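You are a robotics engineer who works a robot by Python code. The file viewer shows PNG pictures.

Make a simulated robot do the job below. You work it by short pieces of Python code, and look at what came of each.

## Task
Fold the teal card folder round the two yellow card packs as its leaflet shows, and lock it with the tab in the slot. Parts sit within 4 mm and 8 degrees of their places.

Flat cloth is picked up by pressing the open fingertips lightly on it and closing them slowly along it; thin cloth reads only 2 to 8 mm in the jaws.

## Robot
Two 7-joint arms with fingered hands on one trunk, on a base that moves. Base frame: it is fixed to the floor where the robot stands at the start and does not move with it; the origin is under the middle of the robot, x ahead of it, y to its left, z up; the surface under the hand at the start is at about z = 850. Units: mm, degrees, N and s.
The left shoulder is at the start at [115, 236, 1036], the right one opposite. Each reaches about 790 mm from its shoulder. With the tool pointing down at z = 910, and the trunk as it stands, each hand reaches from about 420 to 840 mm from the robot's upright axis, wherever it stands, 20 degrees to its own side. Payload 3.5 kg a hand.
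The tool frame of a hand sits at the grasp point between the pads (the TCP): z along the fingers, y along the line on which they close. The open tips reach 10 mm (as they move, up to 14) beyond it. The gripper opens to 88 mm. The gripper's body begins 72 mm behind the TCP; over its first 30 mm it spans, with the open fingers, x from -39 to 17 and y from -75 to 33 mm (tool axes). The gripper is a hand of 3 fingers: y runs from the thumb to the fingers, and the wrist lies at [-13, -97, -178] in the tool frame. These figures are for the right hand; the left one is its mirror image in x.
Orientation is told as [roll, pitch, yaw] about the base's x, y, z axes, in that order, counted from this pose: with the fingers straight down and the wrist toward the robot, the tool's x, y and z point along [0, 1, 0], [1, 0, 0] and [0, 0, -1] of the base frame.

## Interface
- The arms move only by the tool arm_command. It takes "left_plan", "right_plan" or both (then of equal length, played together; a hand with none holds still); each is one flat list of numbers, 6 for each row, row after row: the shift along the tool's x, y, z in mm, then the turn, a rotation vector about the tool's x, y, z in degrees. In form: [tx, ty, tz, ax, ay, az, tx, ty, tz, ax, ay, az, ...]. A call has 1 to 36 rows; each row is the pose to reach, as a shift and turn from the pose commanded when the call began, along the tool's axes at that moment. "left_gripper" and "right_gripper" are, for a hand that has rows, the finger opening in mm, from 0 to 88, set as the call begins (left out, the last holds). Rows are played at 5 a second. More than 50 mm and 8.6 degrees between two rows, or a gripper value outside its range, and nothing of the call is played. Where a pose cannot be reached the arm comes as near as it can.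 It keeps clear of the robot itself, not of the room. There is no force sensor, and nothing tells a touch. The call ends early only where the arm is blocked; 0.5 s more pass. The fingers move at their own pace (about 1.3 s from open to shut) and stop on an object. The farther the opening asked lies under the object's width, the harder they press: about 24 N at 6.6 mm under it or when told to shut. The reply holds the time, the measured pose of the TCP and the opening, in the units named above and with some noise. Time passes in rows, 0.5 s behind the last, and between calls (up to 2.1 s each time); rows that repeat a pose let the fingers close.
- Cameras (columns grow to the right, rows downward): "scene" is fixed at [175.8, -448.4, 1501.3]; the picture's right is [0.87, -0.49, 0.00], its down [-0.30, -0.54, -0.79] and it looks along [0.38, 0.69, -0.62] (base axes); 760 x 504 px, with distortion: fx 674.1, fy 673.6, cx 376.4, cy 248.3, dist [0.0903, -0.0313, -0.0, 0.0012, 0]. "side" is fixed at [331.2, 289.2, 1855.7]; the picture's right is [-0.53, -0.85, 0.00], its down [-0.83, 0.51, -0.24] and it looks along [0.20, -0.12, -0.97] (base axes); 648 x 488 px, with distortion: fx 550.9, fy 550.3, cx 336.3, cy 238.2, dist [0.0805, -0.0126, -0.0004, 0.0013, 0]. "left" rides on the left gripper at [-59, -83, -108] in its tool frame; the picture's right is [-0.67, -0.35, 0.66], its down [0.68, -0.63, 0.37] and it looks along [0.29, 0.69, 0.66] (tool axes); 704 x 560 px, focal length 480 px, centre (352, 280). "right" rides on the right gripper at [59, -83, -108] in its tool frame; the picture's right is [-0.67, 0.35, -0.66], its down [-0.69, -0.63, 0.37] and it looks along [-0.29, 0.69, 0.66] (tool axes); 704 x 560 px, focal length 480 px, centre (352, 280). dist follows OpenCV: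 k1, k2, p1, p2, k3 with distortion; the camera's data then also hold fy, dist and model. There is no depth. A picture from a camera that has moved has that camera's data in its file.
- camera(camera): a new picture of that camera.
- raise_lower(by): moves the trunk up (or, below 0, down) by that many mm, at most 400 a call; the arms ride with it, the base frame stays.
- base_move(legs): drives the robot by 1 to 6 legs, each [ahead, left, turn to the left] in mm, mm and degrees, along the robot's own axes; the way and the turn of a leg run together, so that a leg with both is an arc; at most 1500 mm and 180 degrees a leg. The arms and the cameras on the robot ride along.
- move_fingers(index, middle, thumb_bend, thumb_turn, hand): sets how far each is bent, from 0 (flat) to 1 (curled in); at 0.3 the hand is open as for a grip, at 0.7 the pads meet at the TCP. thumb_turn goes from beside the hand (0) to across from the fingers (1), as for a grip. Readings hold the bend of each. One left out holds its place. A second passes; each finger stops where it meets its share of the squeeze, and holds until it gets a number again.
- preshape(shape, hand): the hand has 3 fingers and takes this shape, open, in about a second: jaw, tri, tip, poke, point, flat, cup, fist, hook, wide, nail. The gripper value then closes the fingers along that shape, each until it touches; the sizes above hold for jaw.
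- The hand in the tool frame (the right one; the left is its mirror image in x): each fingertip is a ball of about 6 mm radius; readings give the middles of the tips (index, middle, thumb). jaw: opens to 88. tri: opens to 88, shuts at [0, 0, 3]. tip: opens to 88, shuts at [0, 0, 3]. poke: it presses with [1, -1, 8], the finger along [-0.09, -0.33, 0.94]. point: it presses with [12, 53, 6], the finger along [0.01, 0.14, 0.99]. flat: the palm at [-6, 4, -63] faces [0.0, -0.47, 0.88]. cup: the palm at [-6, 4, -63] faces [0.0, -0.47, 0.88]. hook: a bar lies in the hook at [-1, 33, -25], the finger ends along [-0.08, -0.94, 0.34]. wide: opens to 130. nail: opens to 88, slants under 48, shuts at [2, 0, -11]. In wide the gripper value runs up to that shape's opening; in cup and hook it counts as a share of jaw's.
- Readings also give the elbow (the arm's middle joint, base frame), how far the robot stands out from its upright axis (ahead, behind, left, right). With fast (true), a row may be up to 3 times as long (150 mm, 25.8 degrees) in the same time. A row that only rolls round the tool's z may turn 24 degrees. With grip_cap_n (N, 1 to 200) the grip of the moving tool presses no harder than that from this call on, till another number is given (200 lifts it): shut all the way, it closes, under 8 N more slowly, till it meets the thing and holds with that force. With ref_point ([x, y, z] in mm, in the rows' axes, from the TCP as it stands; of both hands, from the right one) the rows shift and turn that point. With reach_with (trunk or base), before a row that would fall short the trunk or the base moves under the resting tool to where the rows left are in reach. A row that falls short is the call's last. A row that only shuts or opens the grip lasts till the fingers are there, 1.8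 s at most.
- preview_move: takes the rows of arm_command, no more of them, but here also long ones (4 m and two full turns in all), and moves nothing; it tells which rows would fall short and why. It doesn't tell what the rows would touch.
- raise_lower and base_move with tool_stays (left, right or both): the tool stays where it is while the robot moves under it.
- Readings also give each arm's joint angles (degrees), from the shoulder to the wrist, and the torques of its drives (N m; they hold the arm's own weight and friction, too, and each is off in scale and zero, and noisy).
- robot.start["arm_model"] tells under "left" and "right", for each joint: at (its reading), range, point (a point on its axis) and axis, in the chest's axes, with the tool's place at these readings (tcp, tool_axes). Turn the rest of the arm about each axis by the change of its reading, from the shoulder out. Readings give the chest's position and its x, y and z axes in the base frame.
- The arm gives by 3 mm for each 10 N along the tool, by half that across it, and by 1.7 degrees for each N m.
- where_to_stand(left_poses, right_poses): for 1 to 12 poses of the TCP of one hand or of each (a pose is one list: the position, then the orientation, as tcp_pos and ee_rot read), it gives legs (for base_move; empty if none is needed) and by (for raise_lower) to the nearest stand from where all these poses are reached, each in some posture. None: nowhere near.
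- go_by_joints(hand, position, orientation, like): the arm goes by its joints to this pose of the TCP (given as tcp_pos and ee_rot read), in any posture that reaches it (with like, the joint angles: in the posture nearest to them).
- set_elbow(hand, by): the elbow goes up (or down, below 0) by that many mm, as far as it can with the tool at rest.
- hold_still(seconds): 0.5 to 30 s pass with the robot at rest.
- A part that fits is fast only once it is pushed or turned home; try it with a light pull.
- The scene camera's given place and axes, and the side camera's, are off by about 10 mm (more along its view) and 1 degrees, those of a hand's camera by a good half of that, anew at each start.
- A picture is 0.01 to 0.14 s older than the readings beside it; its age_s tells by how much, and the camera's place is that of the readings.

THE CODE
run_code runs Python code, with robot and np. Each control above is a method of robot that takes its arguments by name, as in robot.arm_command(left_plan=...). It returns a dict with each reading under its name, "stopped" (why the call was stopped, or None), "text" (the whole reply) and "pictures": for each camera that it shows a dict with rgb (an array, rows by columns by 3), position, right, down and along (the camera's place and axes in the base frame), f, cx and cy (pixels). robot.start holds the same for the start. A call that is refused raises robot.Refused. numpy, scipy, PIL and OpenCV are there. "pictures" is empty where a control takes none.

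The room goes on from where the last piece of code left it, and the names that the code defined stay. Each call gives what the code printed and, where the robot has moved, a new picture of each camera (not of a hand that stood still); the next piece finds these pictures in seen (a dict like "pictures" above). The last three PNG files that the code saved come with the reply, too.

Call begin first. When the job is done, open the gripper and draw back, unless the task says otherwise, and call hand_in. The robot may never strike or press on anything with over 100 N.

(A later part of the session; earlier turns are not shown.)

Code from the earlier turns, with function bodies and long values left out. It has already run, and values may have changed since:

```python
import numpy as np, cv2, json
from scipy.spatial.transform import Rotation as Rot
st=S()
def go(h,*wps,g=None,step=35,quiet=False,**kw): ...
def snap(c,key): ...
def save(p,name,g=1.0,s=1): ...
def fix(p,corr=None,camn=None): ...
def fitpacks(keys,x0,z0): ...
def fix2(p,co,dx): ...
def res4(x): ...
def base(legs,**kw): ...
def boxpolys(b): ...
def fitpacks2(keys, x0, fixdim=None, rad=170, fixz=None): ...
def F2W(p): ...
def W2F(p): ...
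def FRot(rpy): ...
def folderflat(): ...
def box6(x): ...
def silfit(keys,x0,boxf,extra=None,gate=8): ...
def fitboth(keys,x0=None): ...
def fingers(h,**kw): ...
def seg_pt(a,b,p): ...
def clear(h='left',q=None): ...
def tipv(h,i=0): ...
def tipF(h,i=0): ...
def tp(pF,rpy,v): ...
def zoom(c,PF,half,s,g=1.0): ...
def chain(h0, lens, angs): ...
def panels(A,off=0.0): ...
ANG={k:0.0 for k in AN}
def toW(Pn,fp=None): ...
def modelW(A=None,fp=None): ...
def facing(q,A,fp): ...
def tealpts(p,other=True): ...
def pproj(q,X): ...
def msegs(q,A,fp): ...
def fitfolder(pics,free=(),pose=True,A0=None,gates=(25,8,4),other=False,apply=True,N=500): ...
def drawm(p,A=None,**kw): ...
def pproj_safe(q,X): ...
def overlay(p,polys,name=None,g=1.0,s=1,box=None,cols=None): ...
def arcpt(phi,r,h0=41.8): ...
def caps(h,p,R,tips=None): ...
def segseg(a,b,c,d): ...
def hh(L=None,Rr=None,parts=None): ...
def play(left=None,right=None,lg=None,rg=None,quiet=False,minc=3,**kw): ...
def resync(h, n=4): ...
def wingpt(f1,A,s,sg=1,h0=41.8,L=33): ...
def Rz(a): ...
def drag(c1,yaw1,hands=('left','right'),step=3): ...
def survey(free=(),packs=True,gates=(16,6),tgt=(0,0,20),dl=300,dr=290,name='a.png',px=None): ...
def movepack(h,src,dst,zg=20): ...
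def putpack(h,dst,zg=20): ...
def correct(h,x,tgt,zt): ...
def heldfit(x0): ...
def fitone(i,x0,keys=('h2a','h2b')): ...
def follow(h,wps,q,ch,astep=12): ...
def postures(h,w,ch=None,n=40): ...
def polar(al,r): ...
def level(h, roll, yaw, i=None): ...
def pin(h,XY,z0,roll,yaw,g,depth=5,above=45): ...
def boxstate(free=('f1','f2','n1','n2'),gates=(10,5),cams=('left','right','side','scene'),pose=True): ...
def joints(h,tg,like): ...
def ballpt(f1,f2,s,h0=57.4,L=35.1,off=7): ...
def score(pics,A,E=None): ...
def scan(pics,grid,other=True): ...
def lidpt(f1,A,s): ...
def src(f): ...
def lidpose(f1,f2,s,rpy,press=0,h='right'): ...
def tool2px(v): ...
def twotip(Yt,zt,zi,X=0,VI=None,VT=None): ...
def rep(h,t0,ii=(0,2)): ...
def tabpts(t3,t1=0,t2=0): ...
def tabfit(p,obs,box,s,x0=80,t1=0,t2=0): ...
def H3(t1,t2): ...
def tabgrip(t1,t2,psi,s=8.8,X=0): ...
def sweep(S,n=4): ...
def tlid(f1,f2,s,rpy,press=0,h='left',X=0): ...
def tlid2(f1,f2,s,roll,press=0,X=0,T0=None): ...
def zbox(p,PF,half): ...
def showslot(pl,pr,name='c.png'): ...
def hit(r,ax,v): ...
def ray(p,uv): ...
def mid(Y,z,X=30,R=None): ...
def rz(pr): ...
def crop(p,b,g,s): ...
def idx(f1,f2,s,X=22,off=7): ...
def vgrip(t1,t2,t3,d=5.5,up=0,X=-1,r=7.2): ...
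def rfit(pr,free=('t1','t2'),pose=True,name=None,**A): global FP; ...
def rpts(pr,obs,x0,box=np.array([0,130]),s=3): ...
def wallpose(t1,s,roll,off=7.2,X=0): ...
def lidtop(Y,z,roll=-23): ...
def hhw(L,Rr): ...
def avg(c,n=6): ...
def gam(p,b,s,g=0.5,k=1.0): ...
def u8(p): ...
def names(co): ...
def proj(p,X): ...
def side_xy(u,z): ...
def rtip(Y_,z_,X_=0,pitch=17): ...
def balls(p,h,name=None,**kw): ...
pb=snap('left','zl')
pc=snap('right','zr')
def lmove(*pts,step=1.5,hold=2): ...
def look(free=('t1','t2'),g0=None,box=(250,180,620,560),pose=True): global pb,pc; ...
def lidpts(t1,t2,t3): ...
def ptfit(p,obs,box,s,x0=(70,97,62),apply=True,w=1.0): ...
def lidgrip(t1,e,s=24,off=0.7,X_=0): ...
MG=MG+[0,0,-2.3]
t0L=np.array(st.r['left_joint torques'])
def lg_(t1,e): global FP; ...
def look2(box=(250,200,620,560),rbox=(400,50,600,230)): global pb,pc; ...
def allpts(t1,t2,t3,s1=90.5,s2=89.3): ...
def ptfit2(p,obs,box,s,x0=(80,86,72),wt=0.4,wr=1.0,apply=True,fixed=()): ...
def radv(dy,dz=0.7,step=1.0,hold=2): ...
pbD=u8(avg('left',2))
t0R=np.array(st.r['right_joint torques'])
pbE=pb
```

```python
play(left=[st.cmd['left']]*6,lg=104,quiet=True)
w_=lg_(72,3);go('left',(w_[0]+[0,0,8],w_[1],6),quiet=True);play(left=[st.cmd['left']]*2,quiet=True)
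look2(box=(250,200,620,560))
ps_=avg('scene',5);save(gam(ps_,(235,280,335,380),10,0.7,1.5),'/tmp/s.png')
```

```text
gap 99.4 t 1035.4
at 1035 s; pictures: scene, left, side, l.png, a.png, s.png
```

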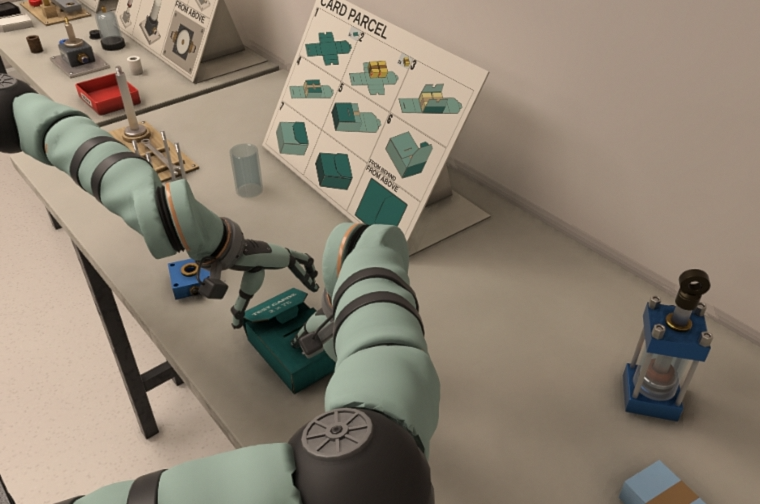

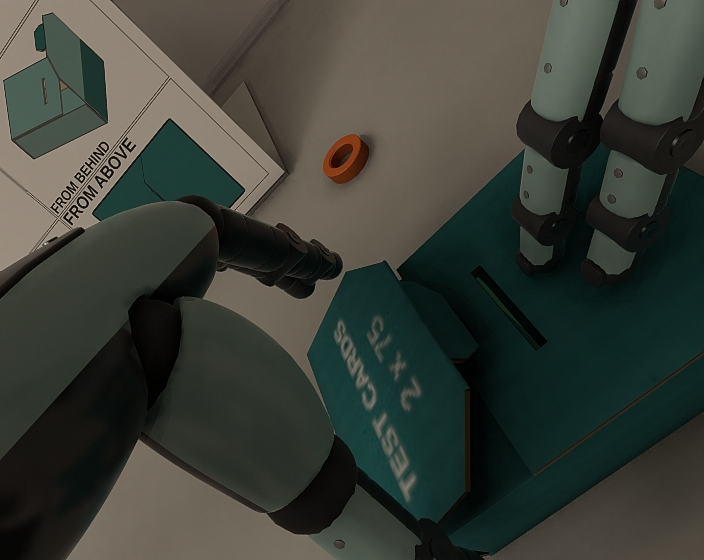

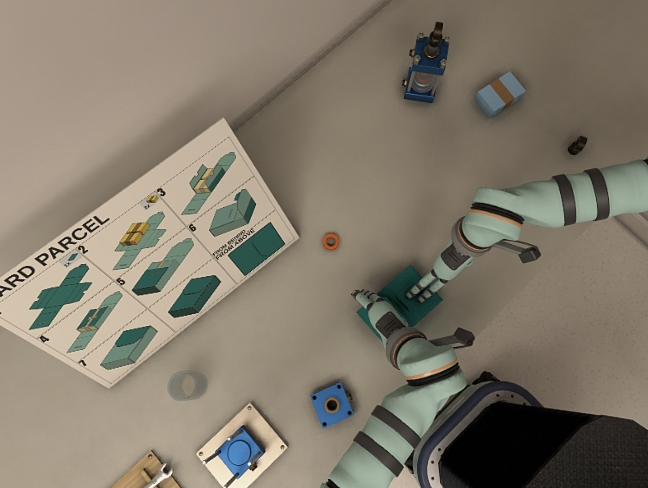

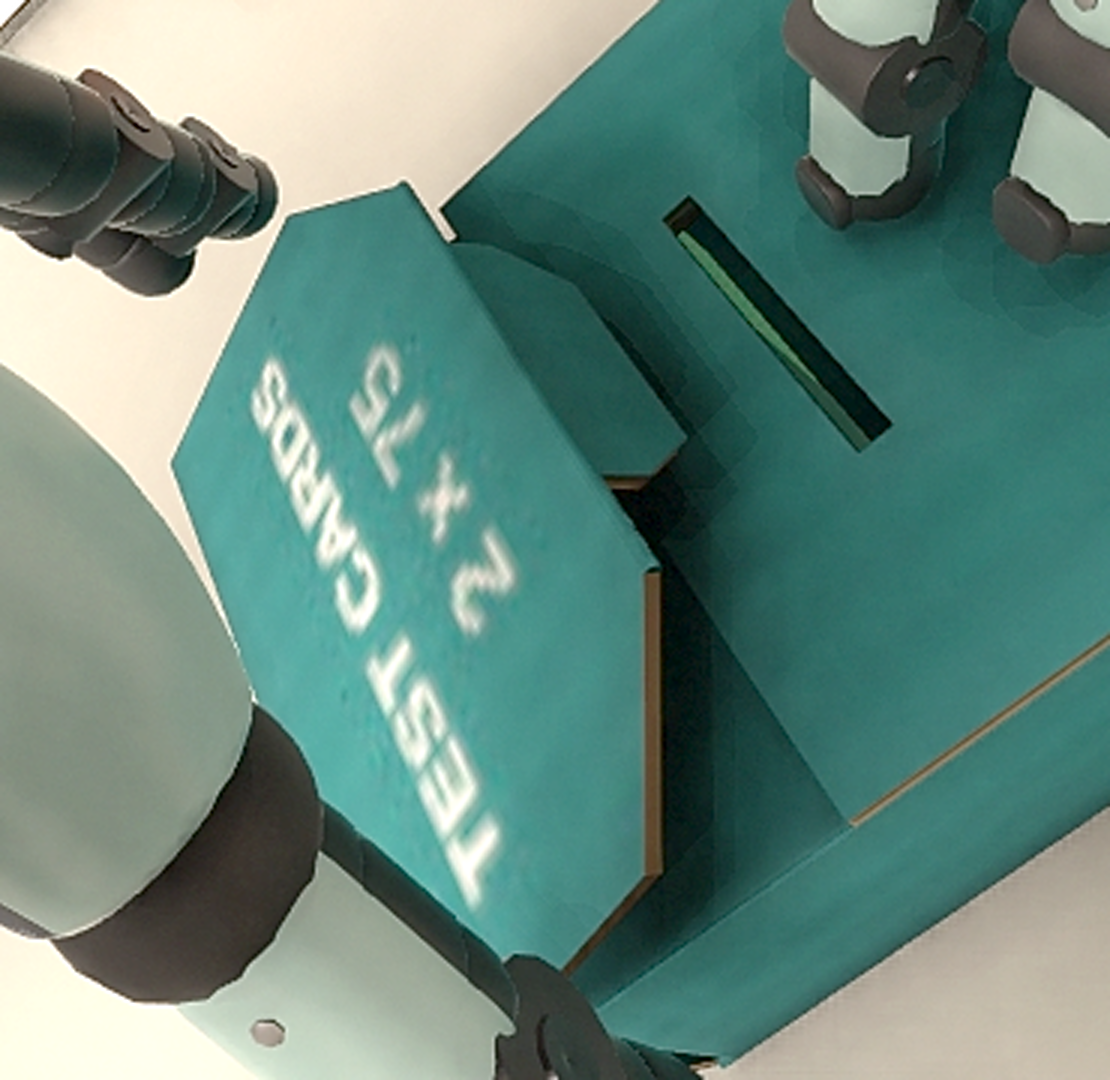

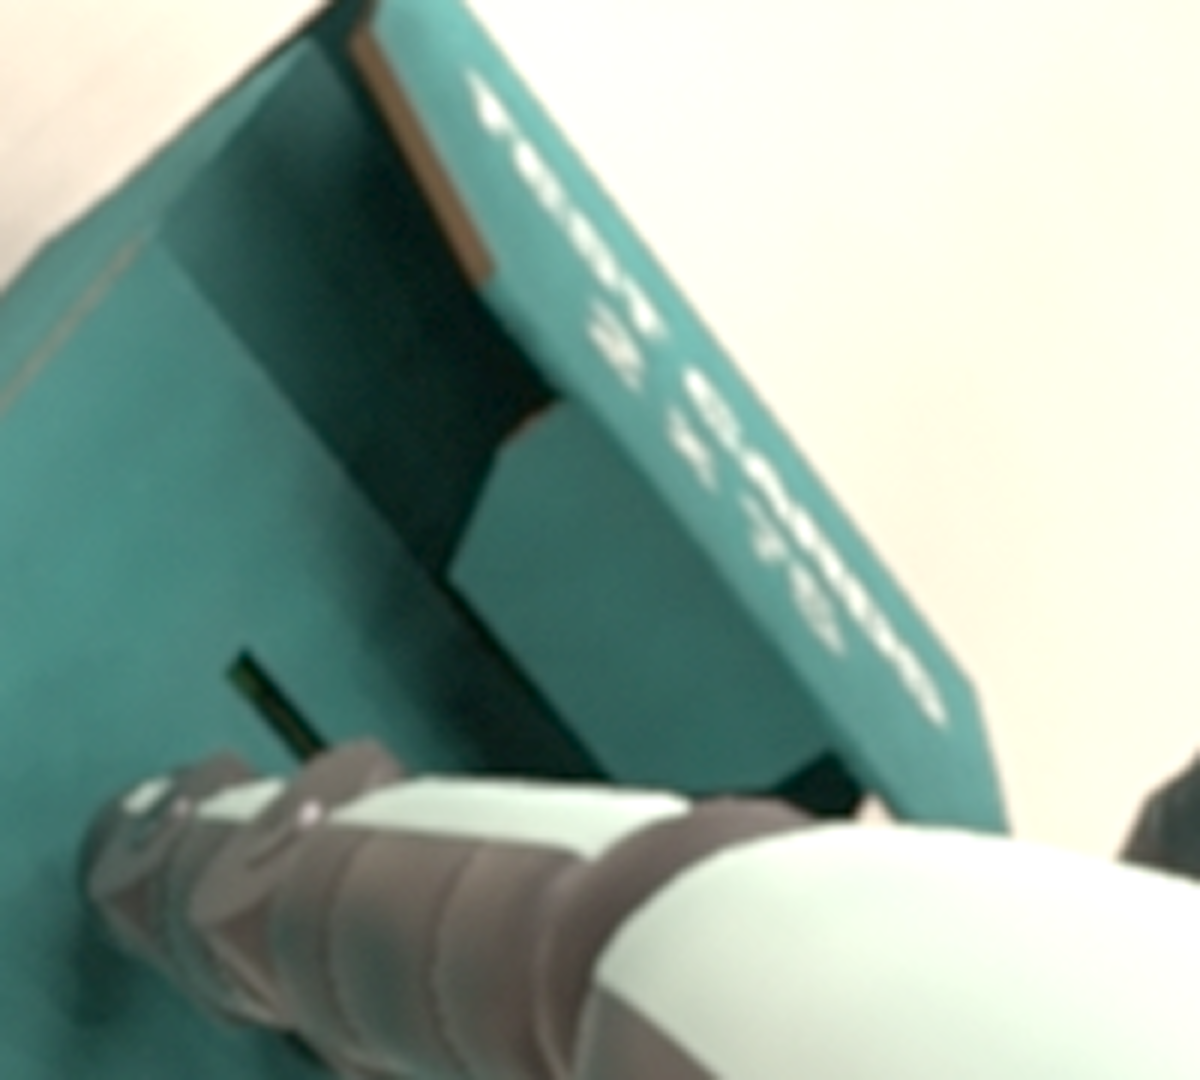

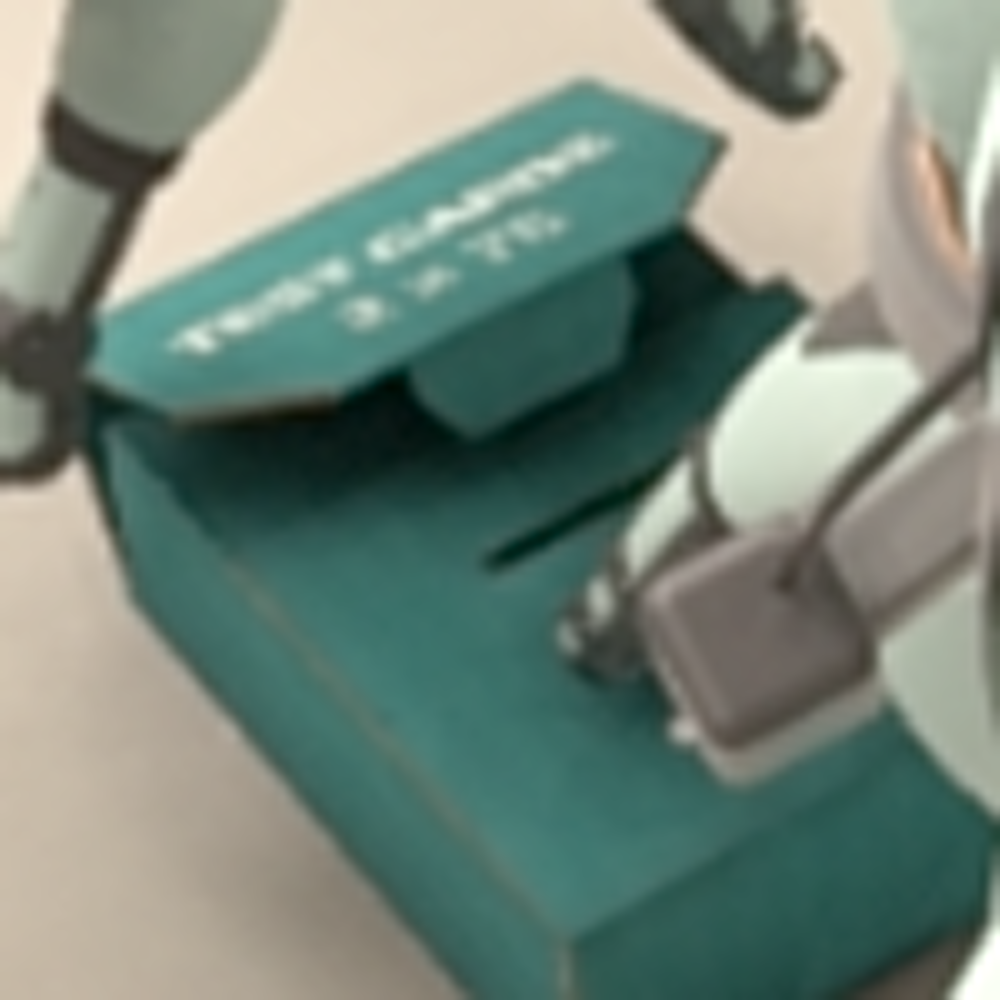

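```python
x_=ptfit2(pb,dict(sf=(403,182),sn=(644,568),cn=(644,872),cf=(287,218),rf=(171,463),tn=(688,438),tf=(575,284),mn=(650,477),mf=(489,244),an=(891,425),bn=(861,451),af=(690,196),bf=(663,218),en=(851,823),ef=(438,208)),(250,200),3,x0=(68,90,90))
x2_=ptfit2(pc,dict(sn=(497,268),cn=(372,22),rf=(975,682),tn=(450,573),mn=(502,447),an=(226,674),bn=(246,650),en=(157,232)),(400,50),6,apply=False,wt=0.2,x0=x_[:3],fixed=(0,1))
x3_=ptfit2(ps_,dict(sn=(336,388),sf=(683,213),cn=(176,404),cf=(724,138),rf=(586,77),rn=(84,328),tn=(474,440),tf=(622,362),mn=(414,392),mf=(636,294),wn=(572,938)),(235,280),10,apply=False,wt=0.02,wr=0.3,x0=x_[:3])
```

```text
t1 68.4 t2 87.9 t3 92.5 e 23.7 sd [0.2 0.3 0.8] H [19.  57.8] off [-0.5 -0.6  0.2 -0.6 -0.4  0.1] rms 1.10
t1 68.4 t2 87.9 t3 90.2 e 23.7 sd [0.1 0.1 4. ] H [19.  57.8] off [ 1.  -1.8 -0.5 -0.5 -0.3  0.1] rms 0.91
t1 53.0 t2 103.6 t3 83.8 e 23.3 sd [6.  6.4 8.3] H [27.8 52.4] off [ 11.5  14.3 -20.2  -0.3  -1.5  -2. ] rms 0.67
at 1035 s; pictures: none, as the robot has not moved
```

```python
pb=snap('left','zl');ANG.update(t1=68.4,t2=87.9,t3=92.5,s1=90,s2=90);fitfolder([pb],('t1','t2'),gates=(4,2),other=True,apply=False)
MG=MG+[0,0,-1.0]
go('left',lg_(68.4,23.7)+(4,),quiet=True);play(left=[st.cmd['left']]*2,quiet=True)
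t0L=np.array(st.r['left_joint torques'])
play(left=[st.cmd['left']]*10,lg=70,grip_cap_n=9,quiet=True);rep('left',t0L,(0,1,2))
pbE=u8(avg('left',2))
lmove((75,23),(81.5,21));rep('left',t0L,(0,1,2))
look2()
save(np.hstack([gam(p_,(250,200,620,560),2.4,0.7,2.5) for p_ in (pbE,pbD)]),'/tmp/s.png')
```

```text
folder [369.3 125.6 852.2] 8.4 {'t1': 68.6, 't2': 88.9} n [500] med 0.41
[[41.5, 43.2, 44.4], [44.1, 57.3, 39.0], [-47.1, 48.7, 41.4]] [-1.5  0.  -1.1 -0.3  0.3  0.  -0.1]
[[43.4, 35.3, 46.7], [45.4, 49.1, 41.6], [-47.3, 40.7, 43.5]] [-1.5 -0.  -1.1  0.2  0.4  0.1 -0.1]
gap 75.2 t 1041.7
at 1042 s; pictures: scene, left, side, l.png, a.png, s.png
```

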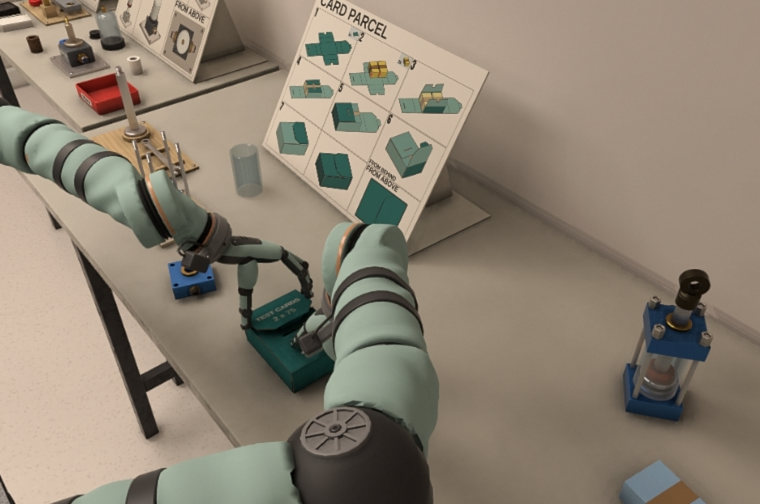

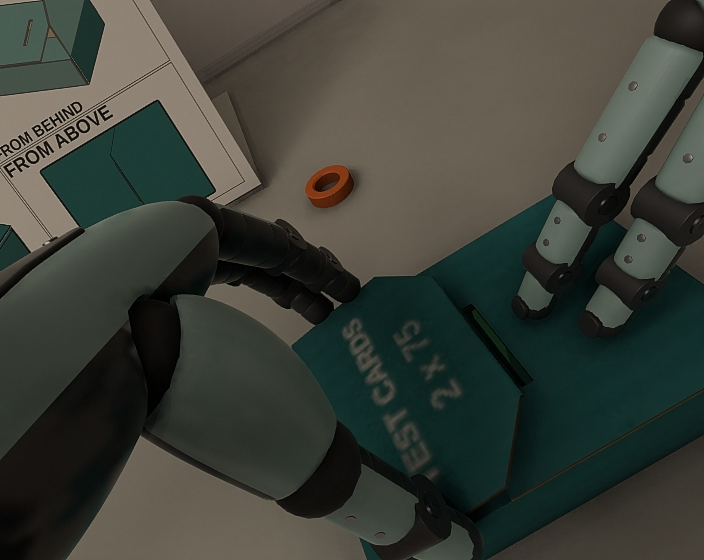

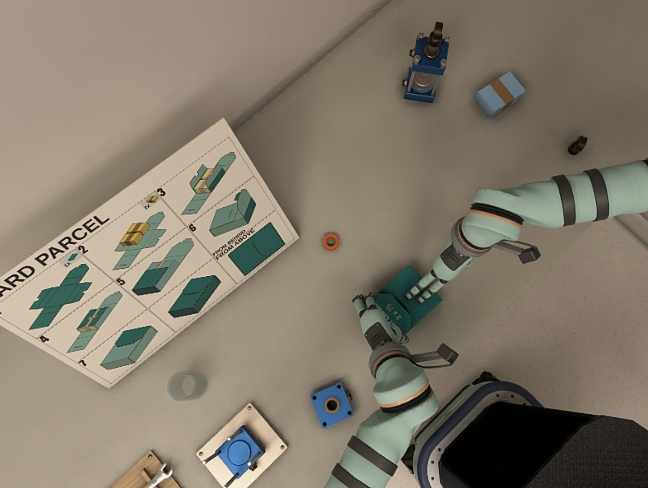

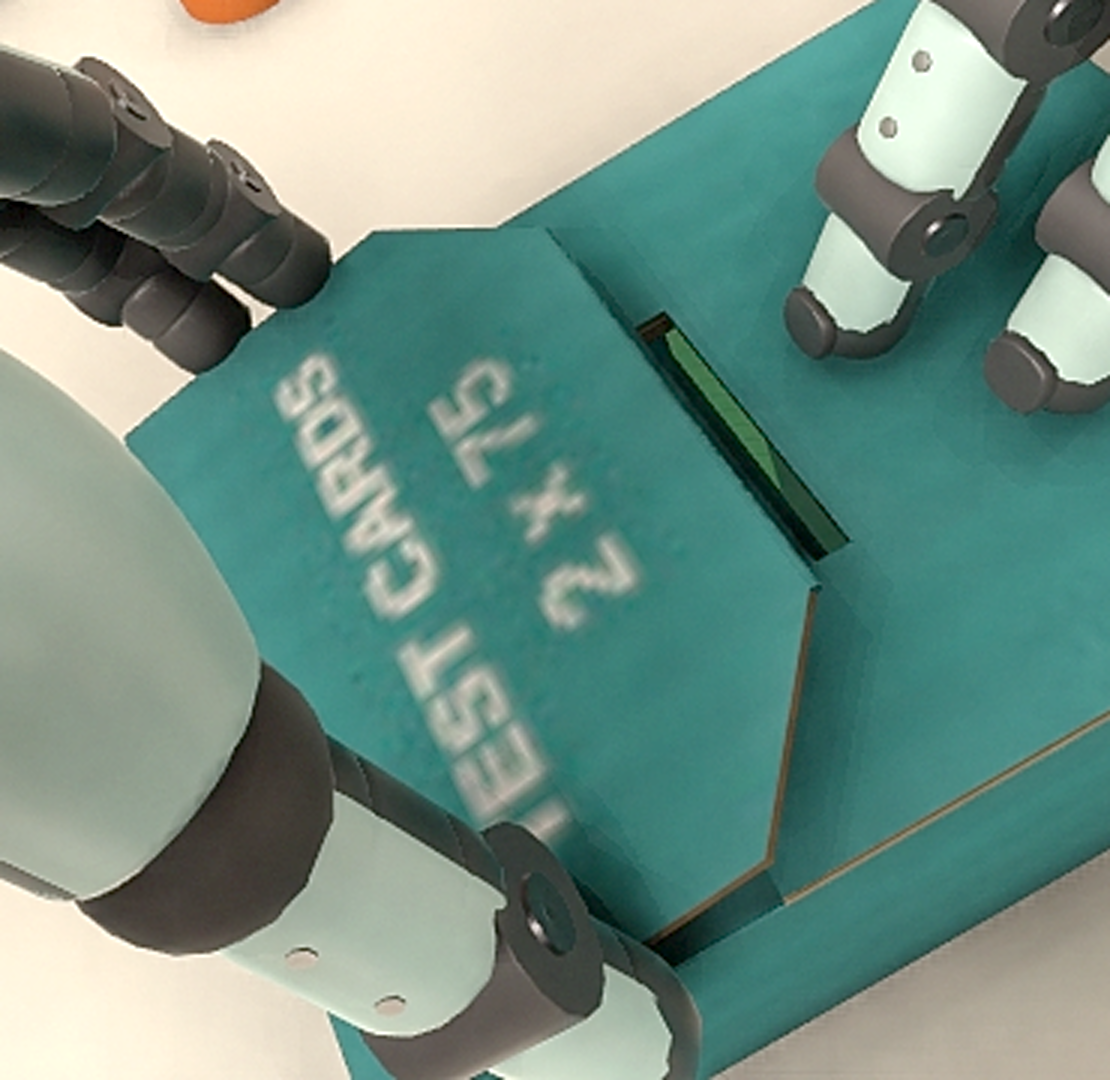

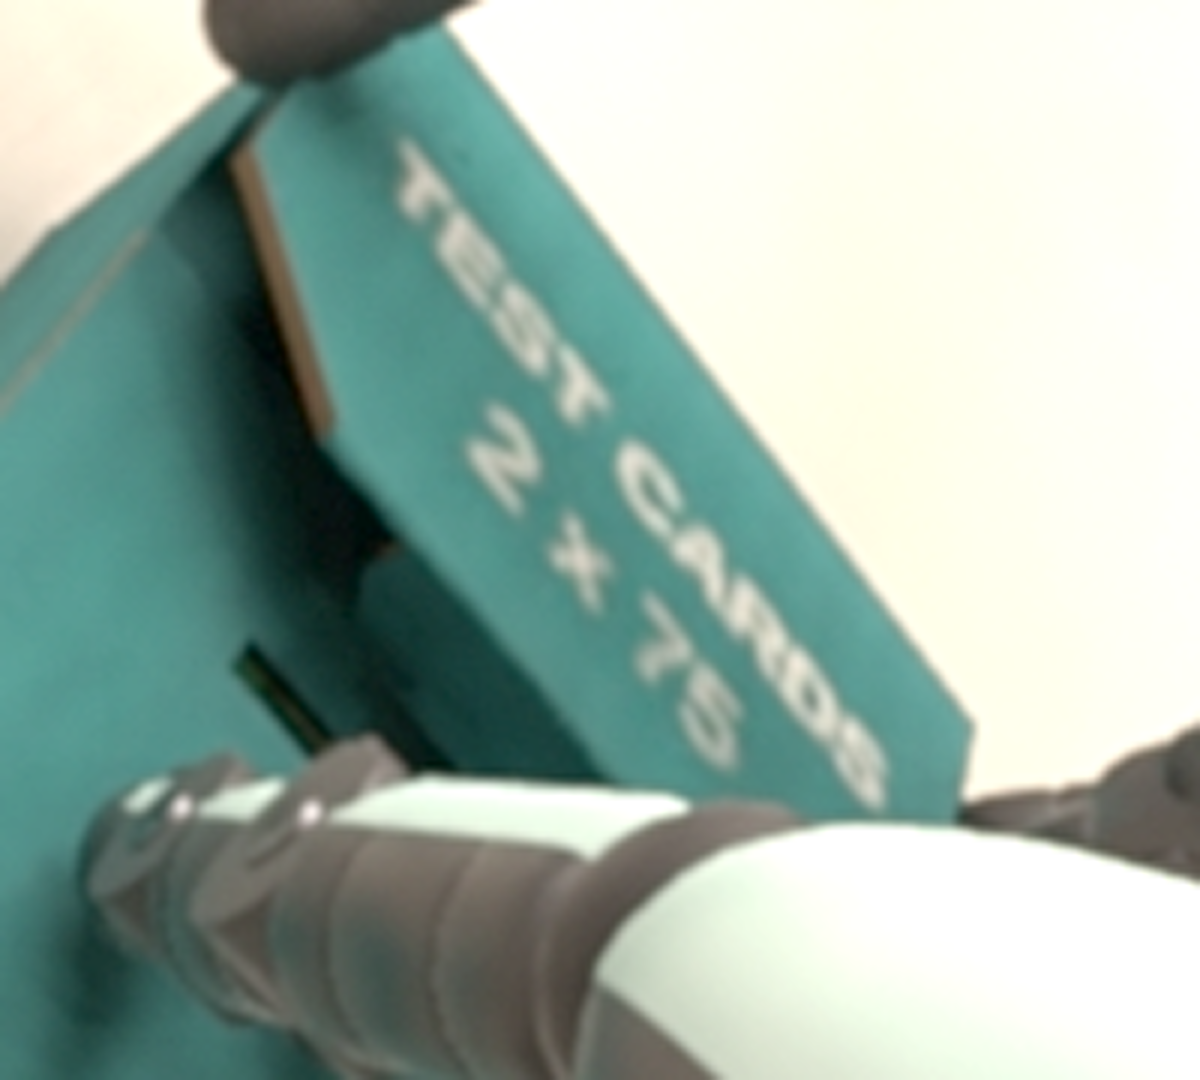

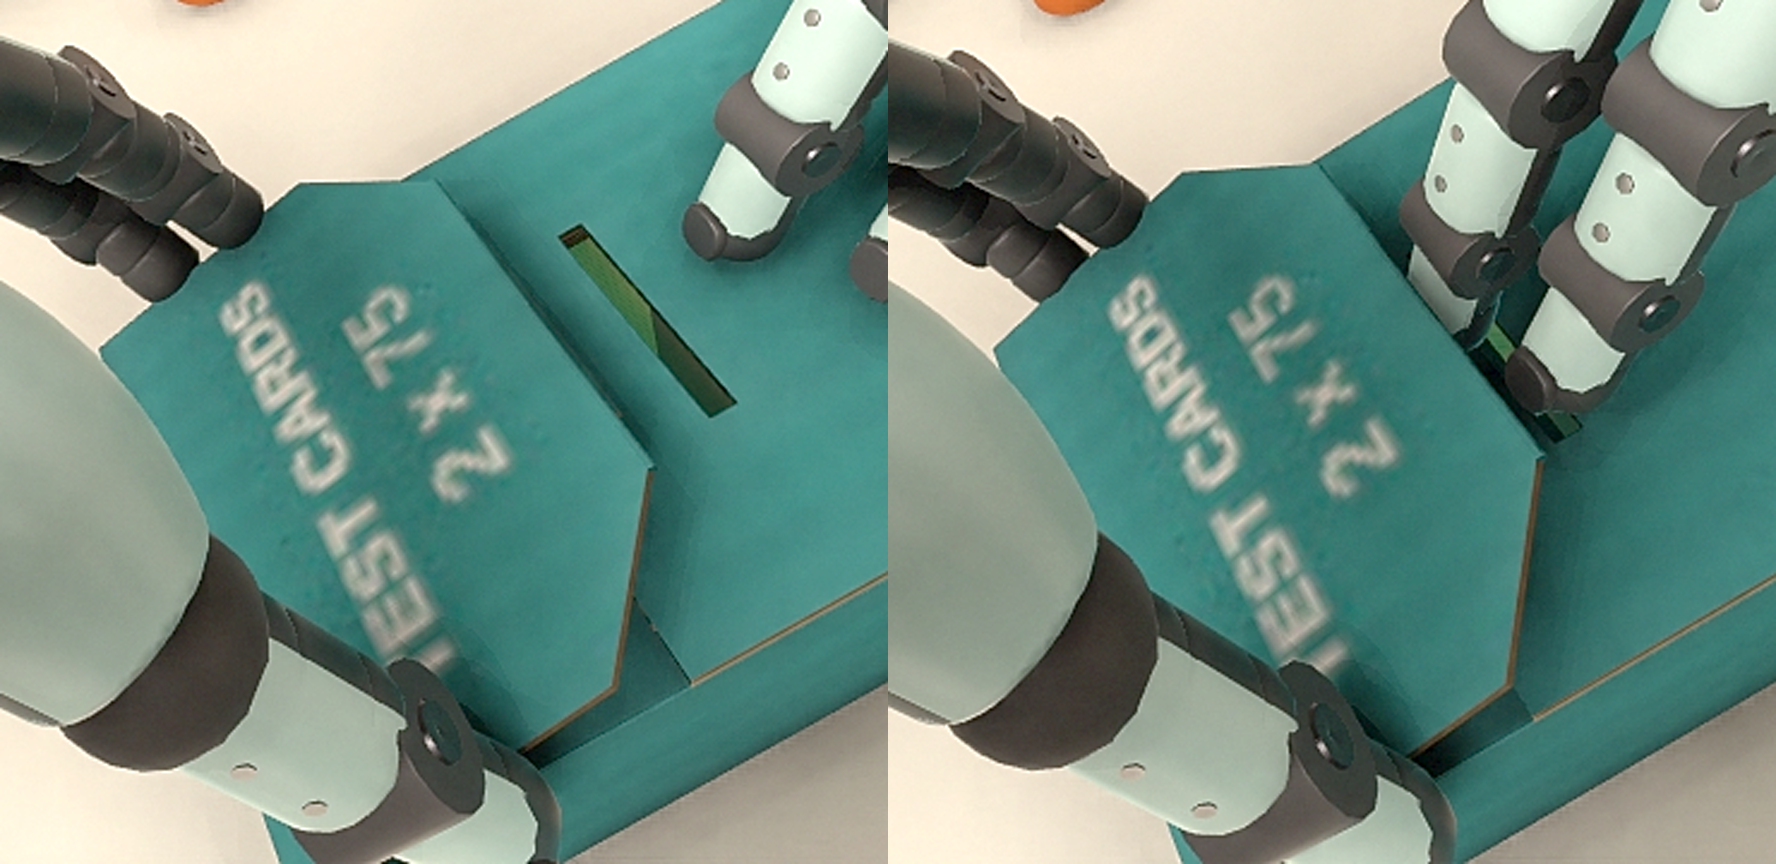

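```python
x_=ptfit2(pb,dict(sf=(547,228),sn=(811,585),cn=(767,858),cf=(373,232),rf=(125,437),an=(851,540),bn=(818,561),af=(666,311),bf=(637,328),en=(784,904)),(250,200),3,x0=(83,84,110))
pc=u8(avg('right',12))
save(gam(pc,(430,110,530,200),12,0.45,3.0),'/tmp/a.png')
ps_=avg('scene',10);save(gam(ps_,(255,300,315,350),18,0.5,2.5),'/tmp/s.png')
```

```text
t1 82.2 t2 86.6 t3 110.0 e 11.2 sd [ 0.2  0.4 60. ] H [ 6.3 48.2] off [-2.   1.4  0.9 -0.3  0.   0.6] rms 0.68
at 1042 s; pictures: a.png, s.png
```

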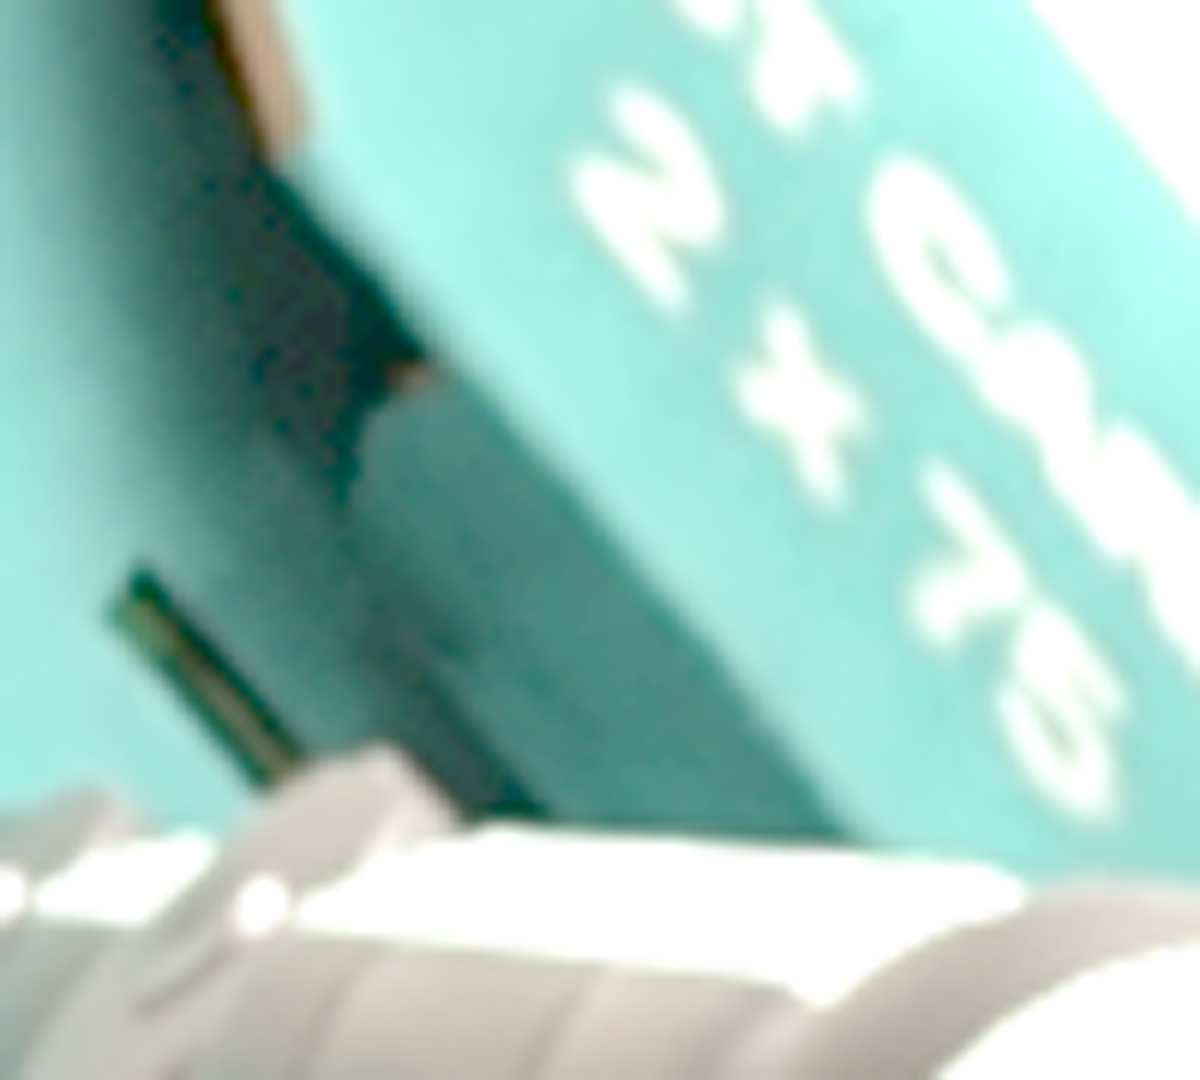

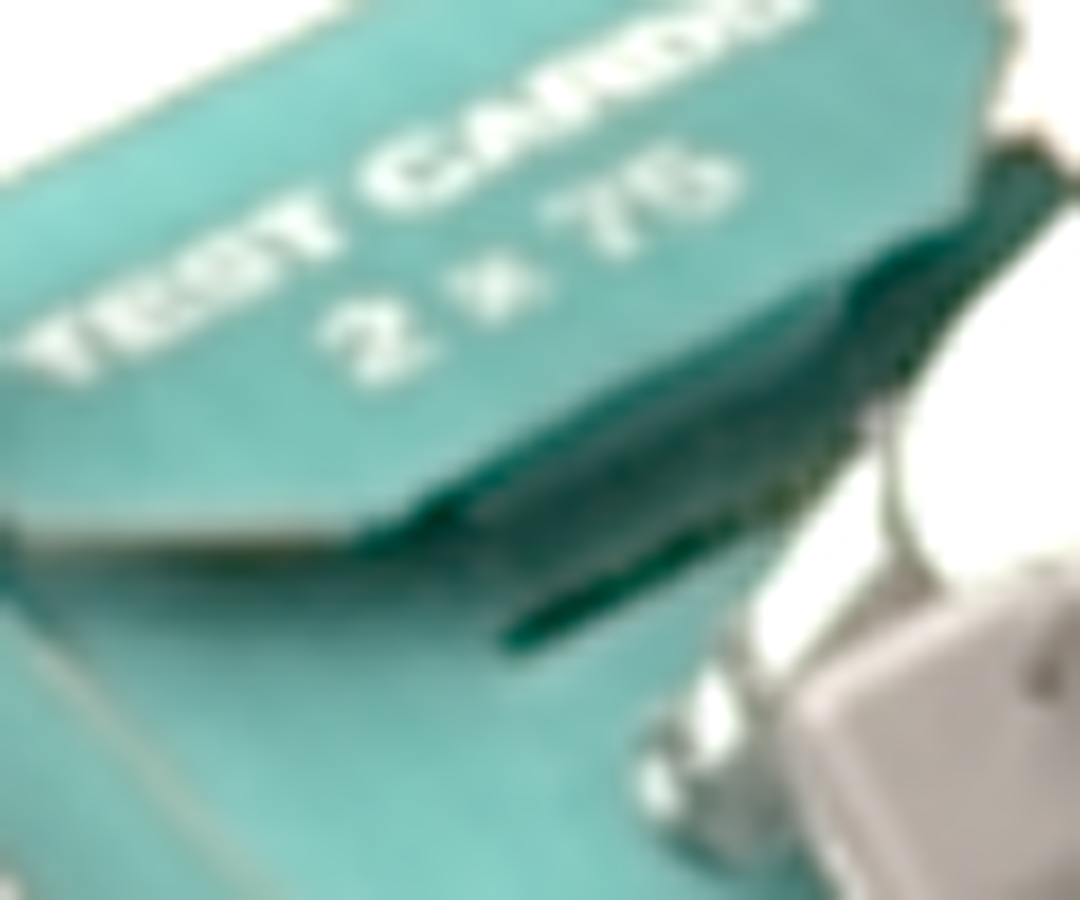

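```python
def cmp_tab(p,obs,box,s,t1,t2,angs,zb,zs=12,name='/tmp/a.png',g=0.45,k=3.0):
    x=ptfit2(p,obs,box,s,apply=False,wt=0.2,x0=(t1,t2,100),fixed=(0,1,2));q_=fix(p);Rr=Rot.from_rotvec(np.radians(x[6:9])).as_matrix()
    im=gam(p,zb,zs,g,k).copy()
    for t3,col in zip(angs,[(255,0,0),(255,255,0),(0,0,255),(255,0,255)]):
        A_=dict(ANG,t1=t1,t2=t2,t3=t3);P=panels(A_,2.0)['t3']
        uv=proj(q_,np.array([F2W(Rr@(v-[0,10,38])+[0,10,38]+x[3:6]) for v in P]));uv=(uv-zb[:2]+.5)*zs-.5
        cv2.polylines(im,[np.round(uv*8).astype(np.int32)],True,col,1,cv2.LINE_AA,3)
    save(im,name)
cmp_tab(pc,dict(sn=(338,420),cn=(256,145),rf=(975,725),an=(231,666),bn=(251,642),en=(157,228)),(400,50),6,82.2,86.6,(100,115,130),(430,110,530,200))
```

```text
t1 82.2 t2 86.6 t3 100.0 e 11.3 sd [0.1 0.1 0.1] H [ 6.4 48.3] off [ 1.3 -1.1  1.  -0.6 -0.3  0.1] rms 0.86
at 1042 s; pictures: a.png
```

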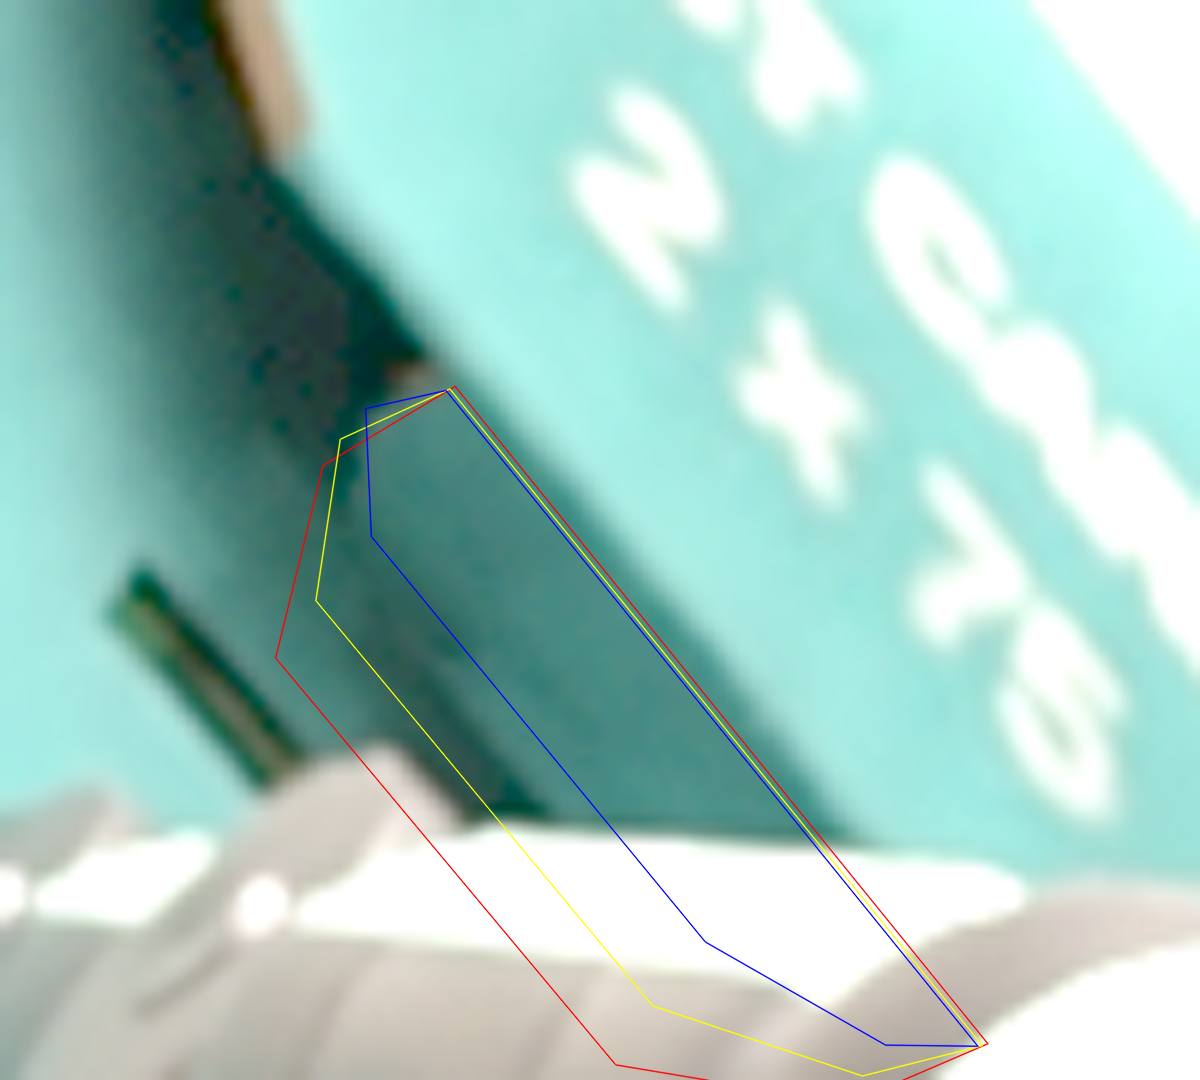

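```python
st.r=robot.hold_still(seconds=10)
lmove((72,24),step=2,hold=0)
play(left=[st.cmd['left']]*5,lg=104,quiet=True)
w_=lg_(72,3);go('left',(w_[0]+[0,0,9],w_[1],6),quiet=True);play(left=[st.cmd['left']]*2,quiet=True)
look2(box=(250,200,620,560))
```

```text
gap 103.2 t 1056.7
at 1057 s; pictures: scene, left, side, l.png, a.png
```

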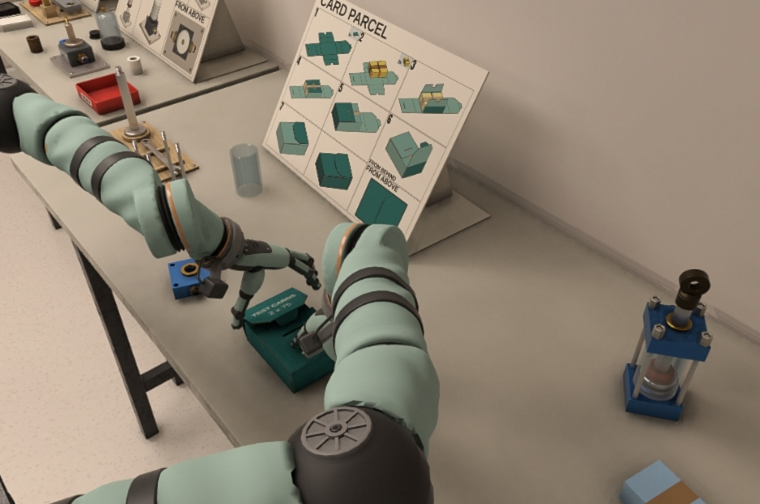

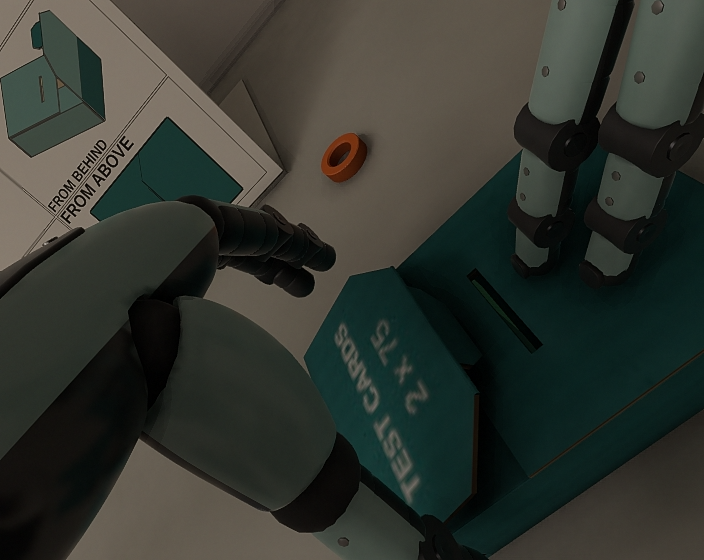

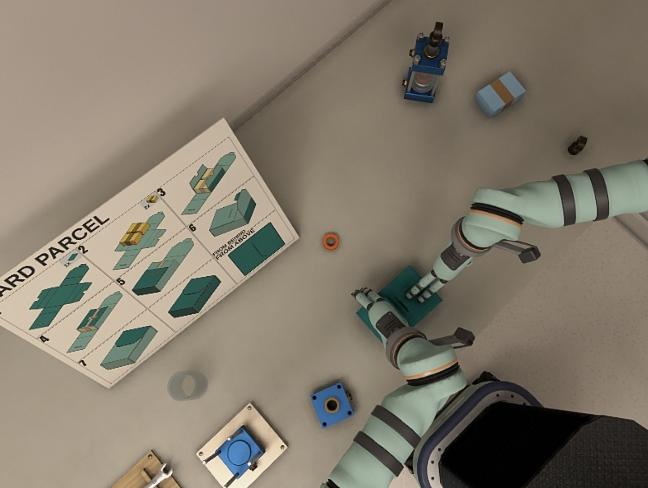

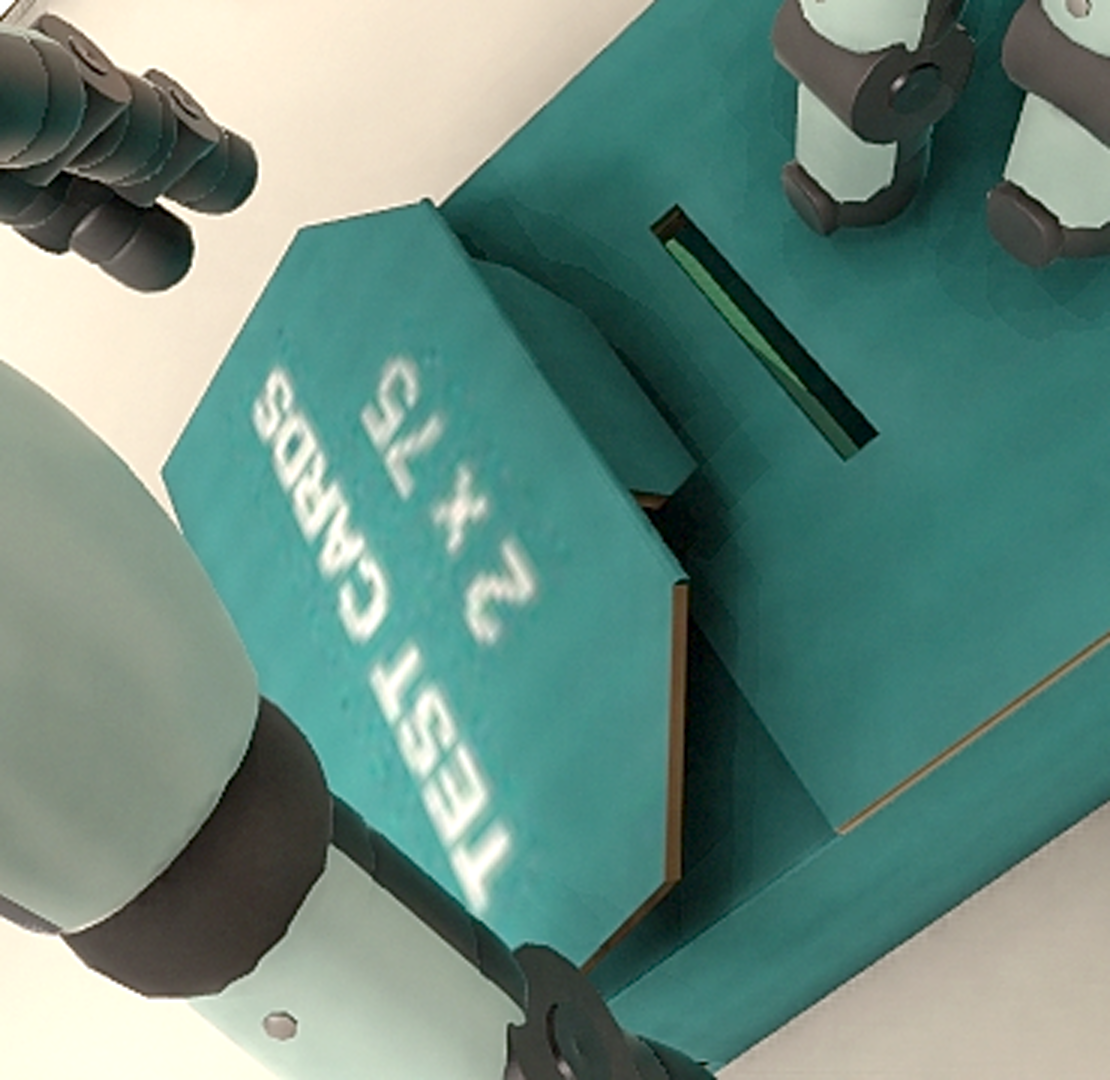

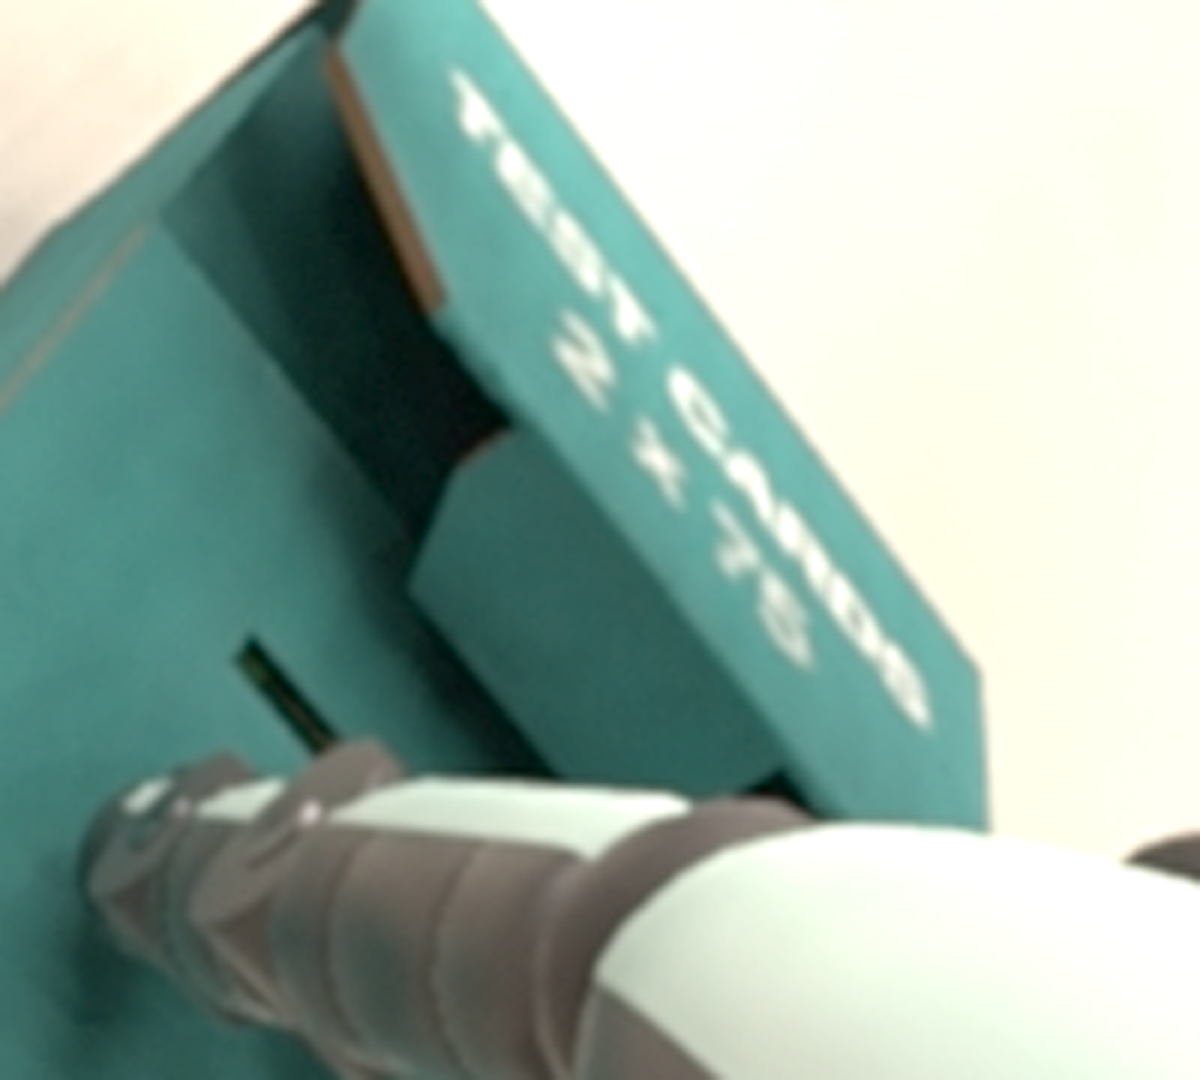

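```python
x_=ptfit2(pb,dict(sf=(426,199),sn=(673,581),cn=(666,877),cf=(300,229),rf=(161,471),tn=(697,467),tf=(582,310),mn=(672,497),mf=(503,266),an=(879,434),bn=(848,461),af=(678,204),bf=(650,226),en=(837,832)),(250,200),3,x0=(68,90,90))
x2_=ptfit2(pc,dict(sn=(450,298),cn=(343,40),rf=(982,672),tn=(408,588),mn=(454,467),an=(231,658),bn=(251,635),en=(160,215)),(400,50),6,apply=False,wt=0.2,x0=x_[:3],fixed=(0,1))
fitfolder([pb],('t1','t2'),gates=(6,3,2),other=True)
drawm(pb,name='/tmp/l.png',s=3,g=2.5,box=(250,100,704,560));
```

```text
t1 68.6 t2 92.0 t3 97.2 e 19.4 sd [0.2 0.3 0.7] H [17.3 53.8] off [-0.5 -0.1  1.3 -0.7 -0.8  0.3] rms 1.23
t1 68.6 t2 92.0 t3 91.9 e 19.4 sd [0.1 0.1 3.2] H [17.3 53.8] off [ 0.9 -1.1  0.7 -0.2 -0.3  0. ] rms 0.81
folder [369.5 125.6 852.2] 8.5 {'t1': 67.1, 't2': 92.3} n [500] med 0.24
at 1057 s; pictures: l.png
```

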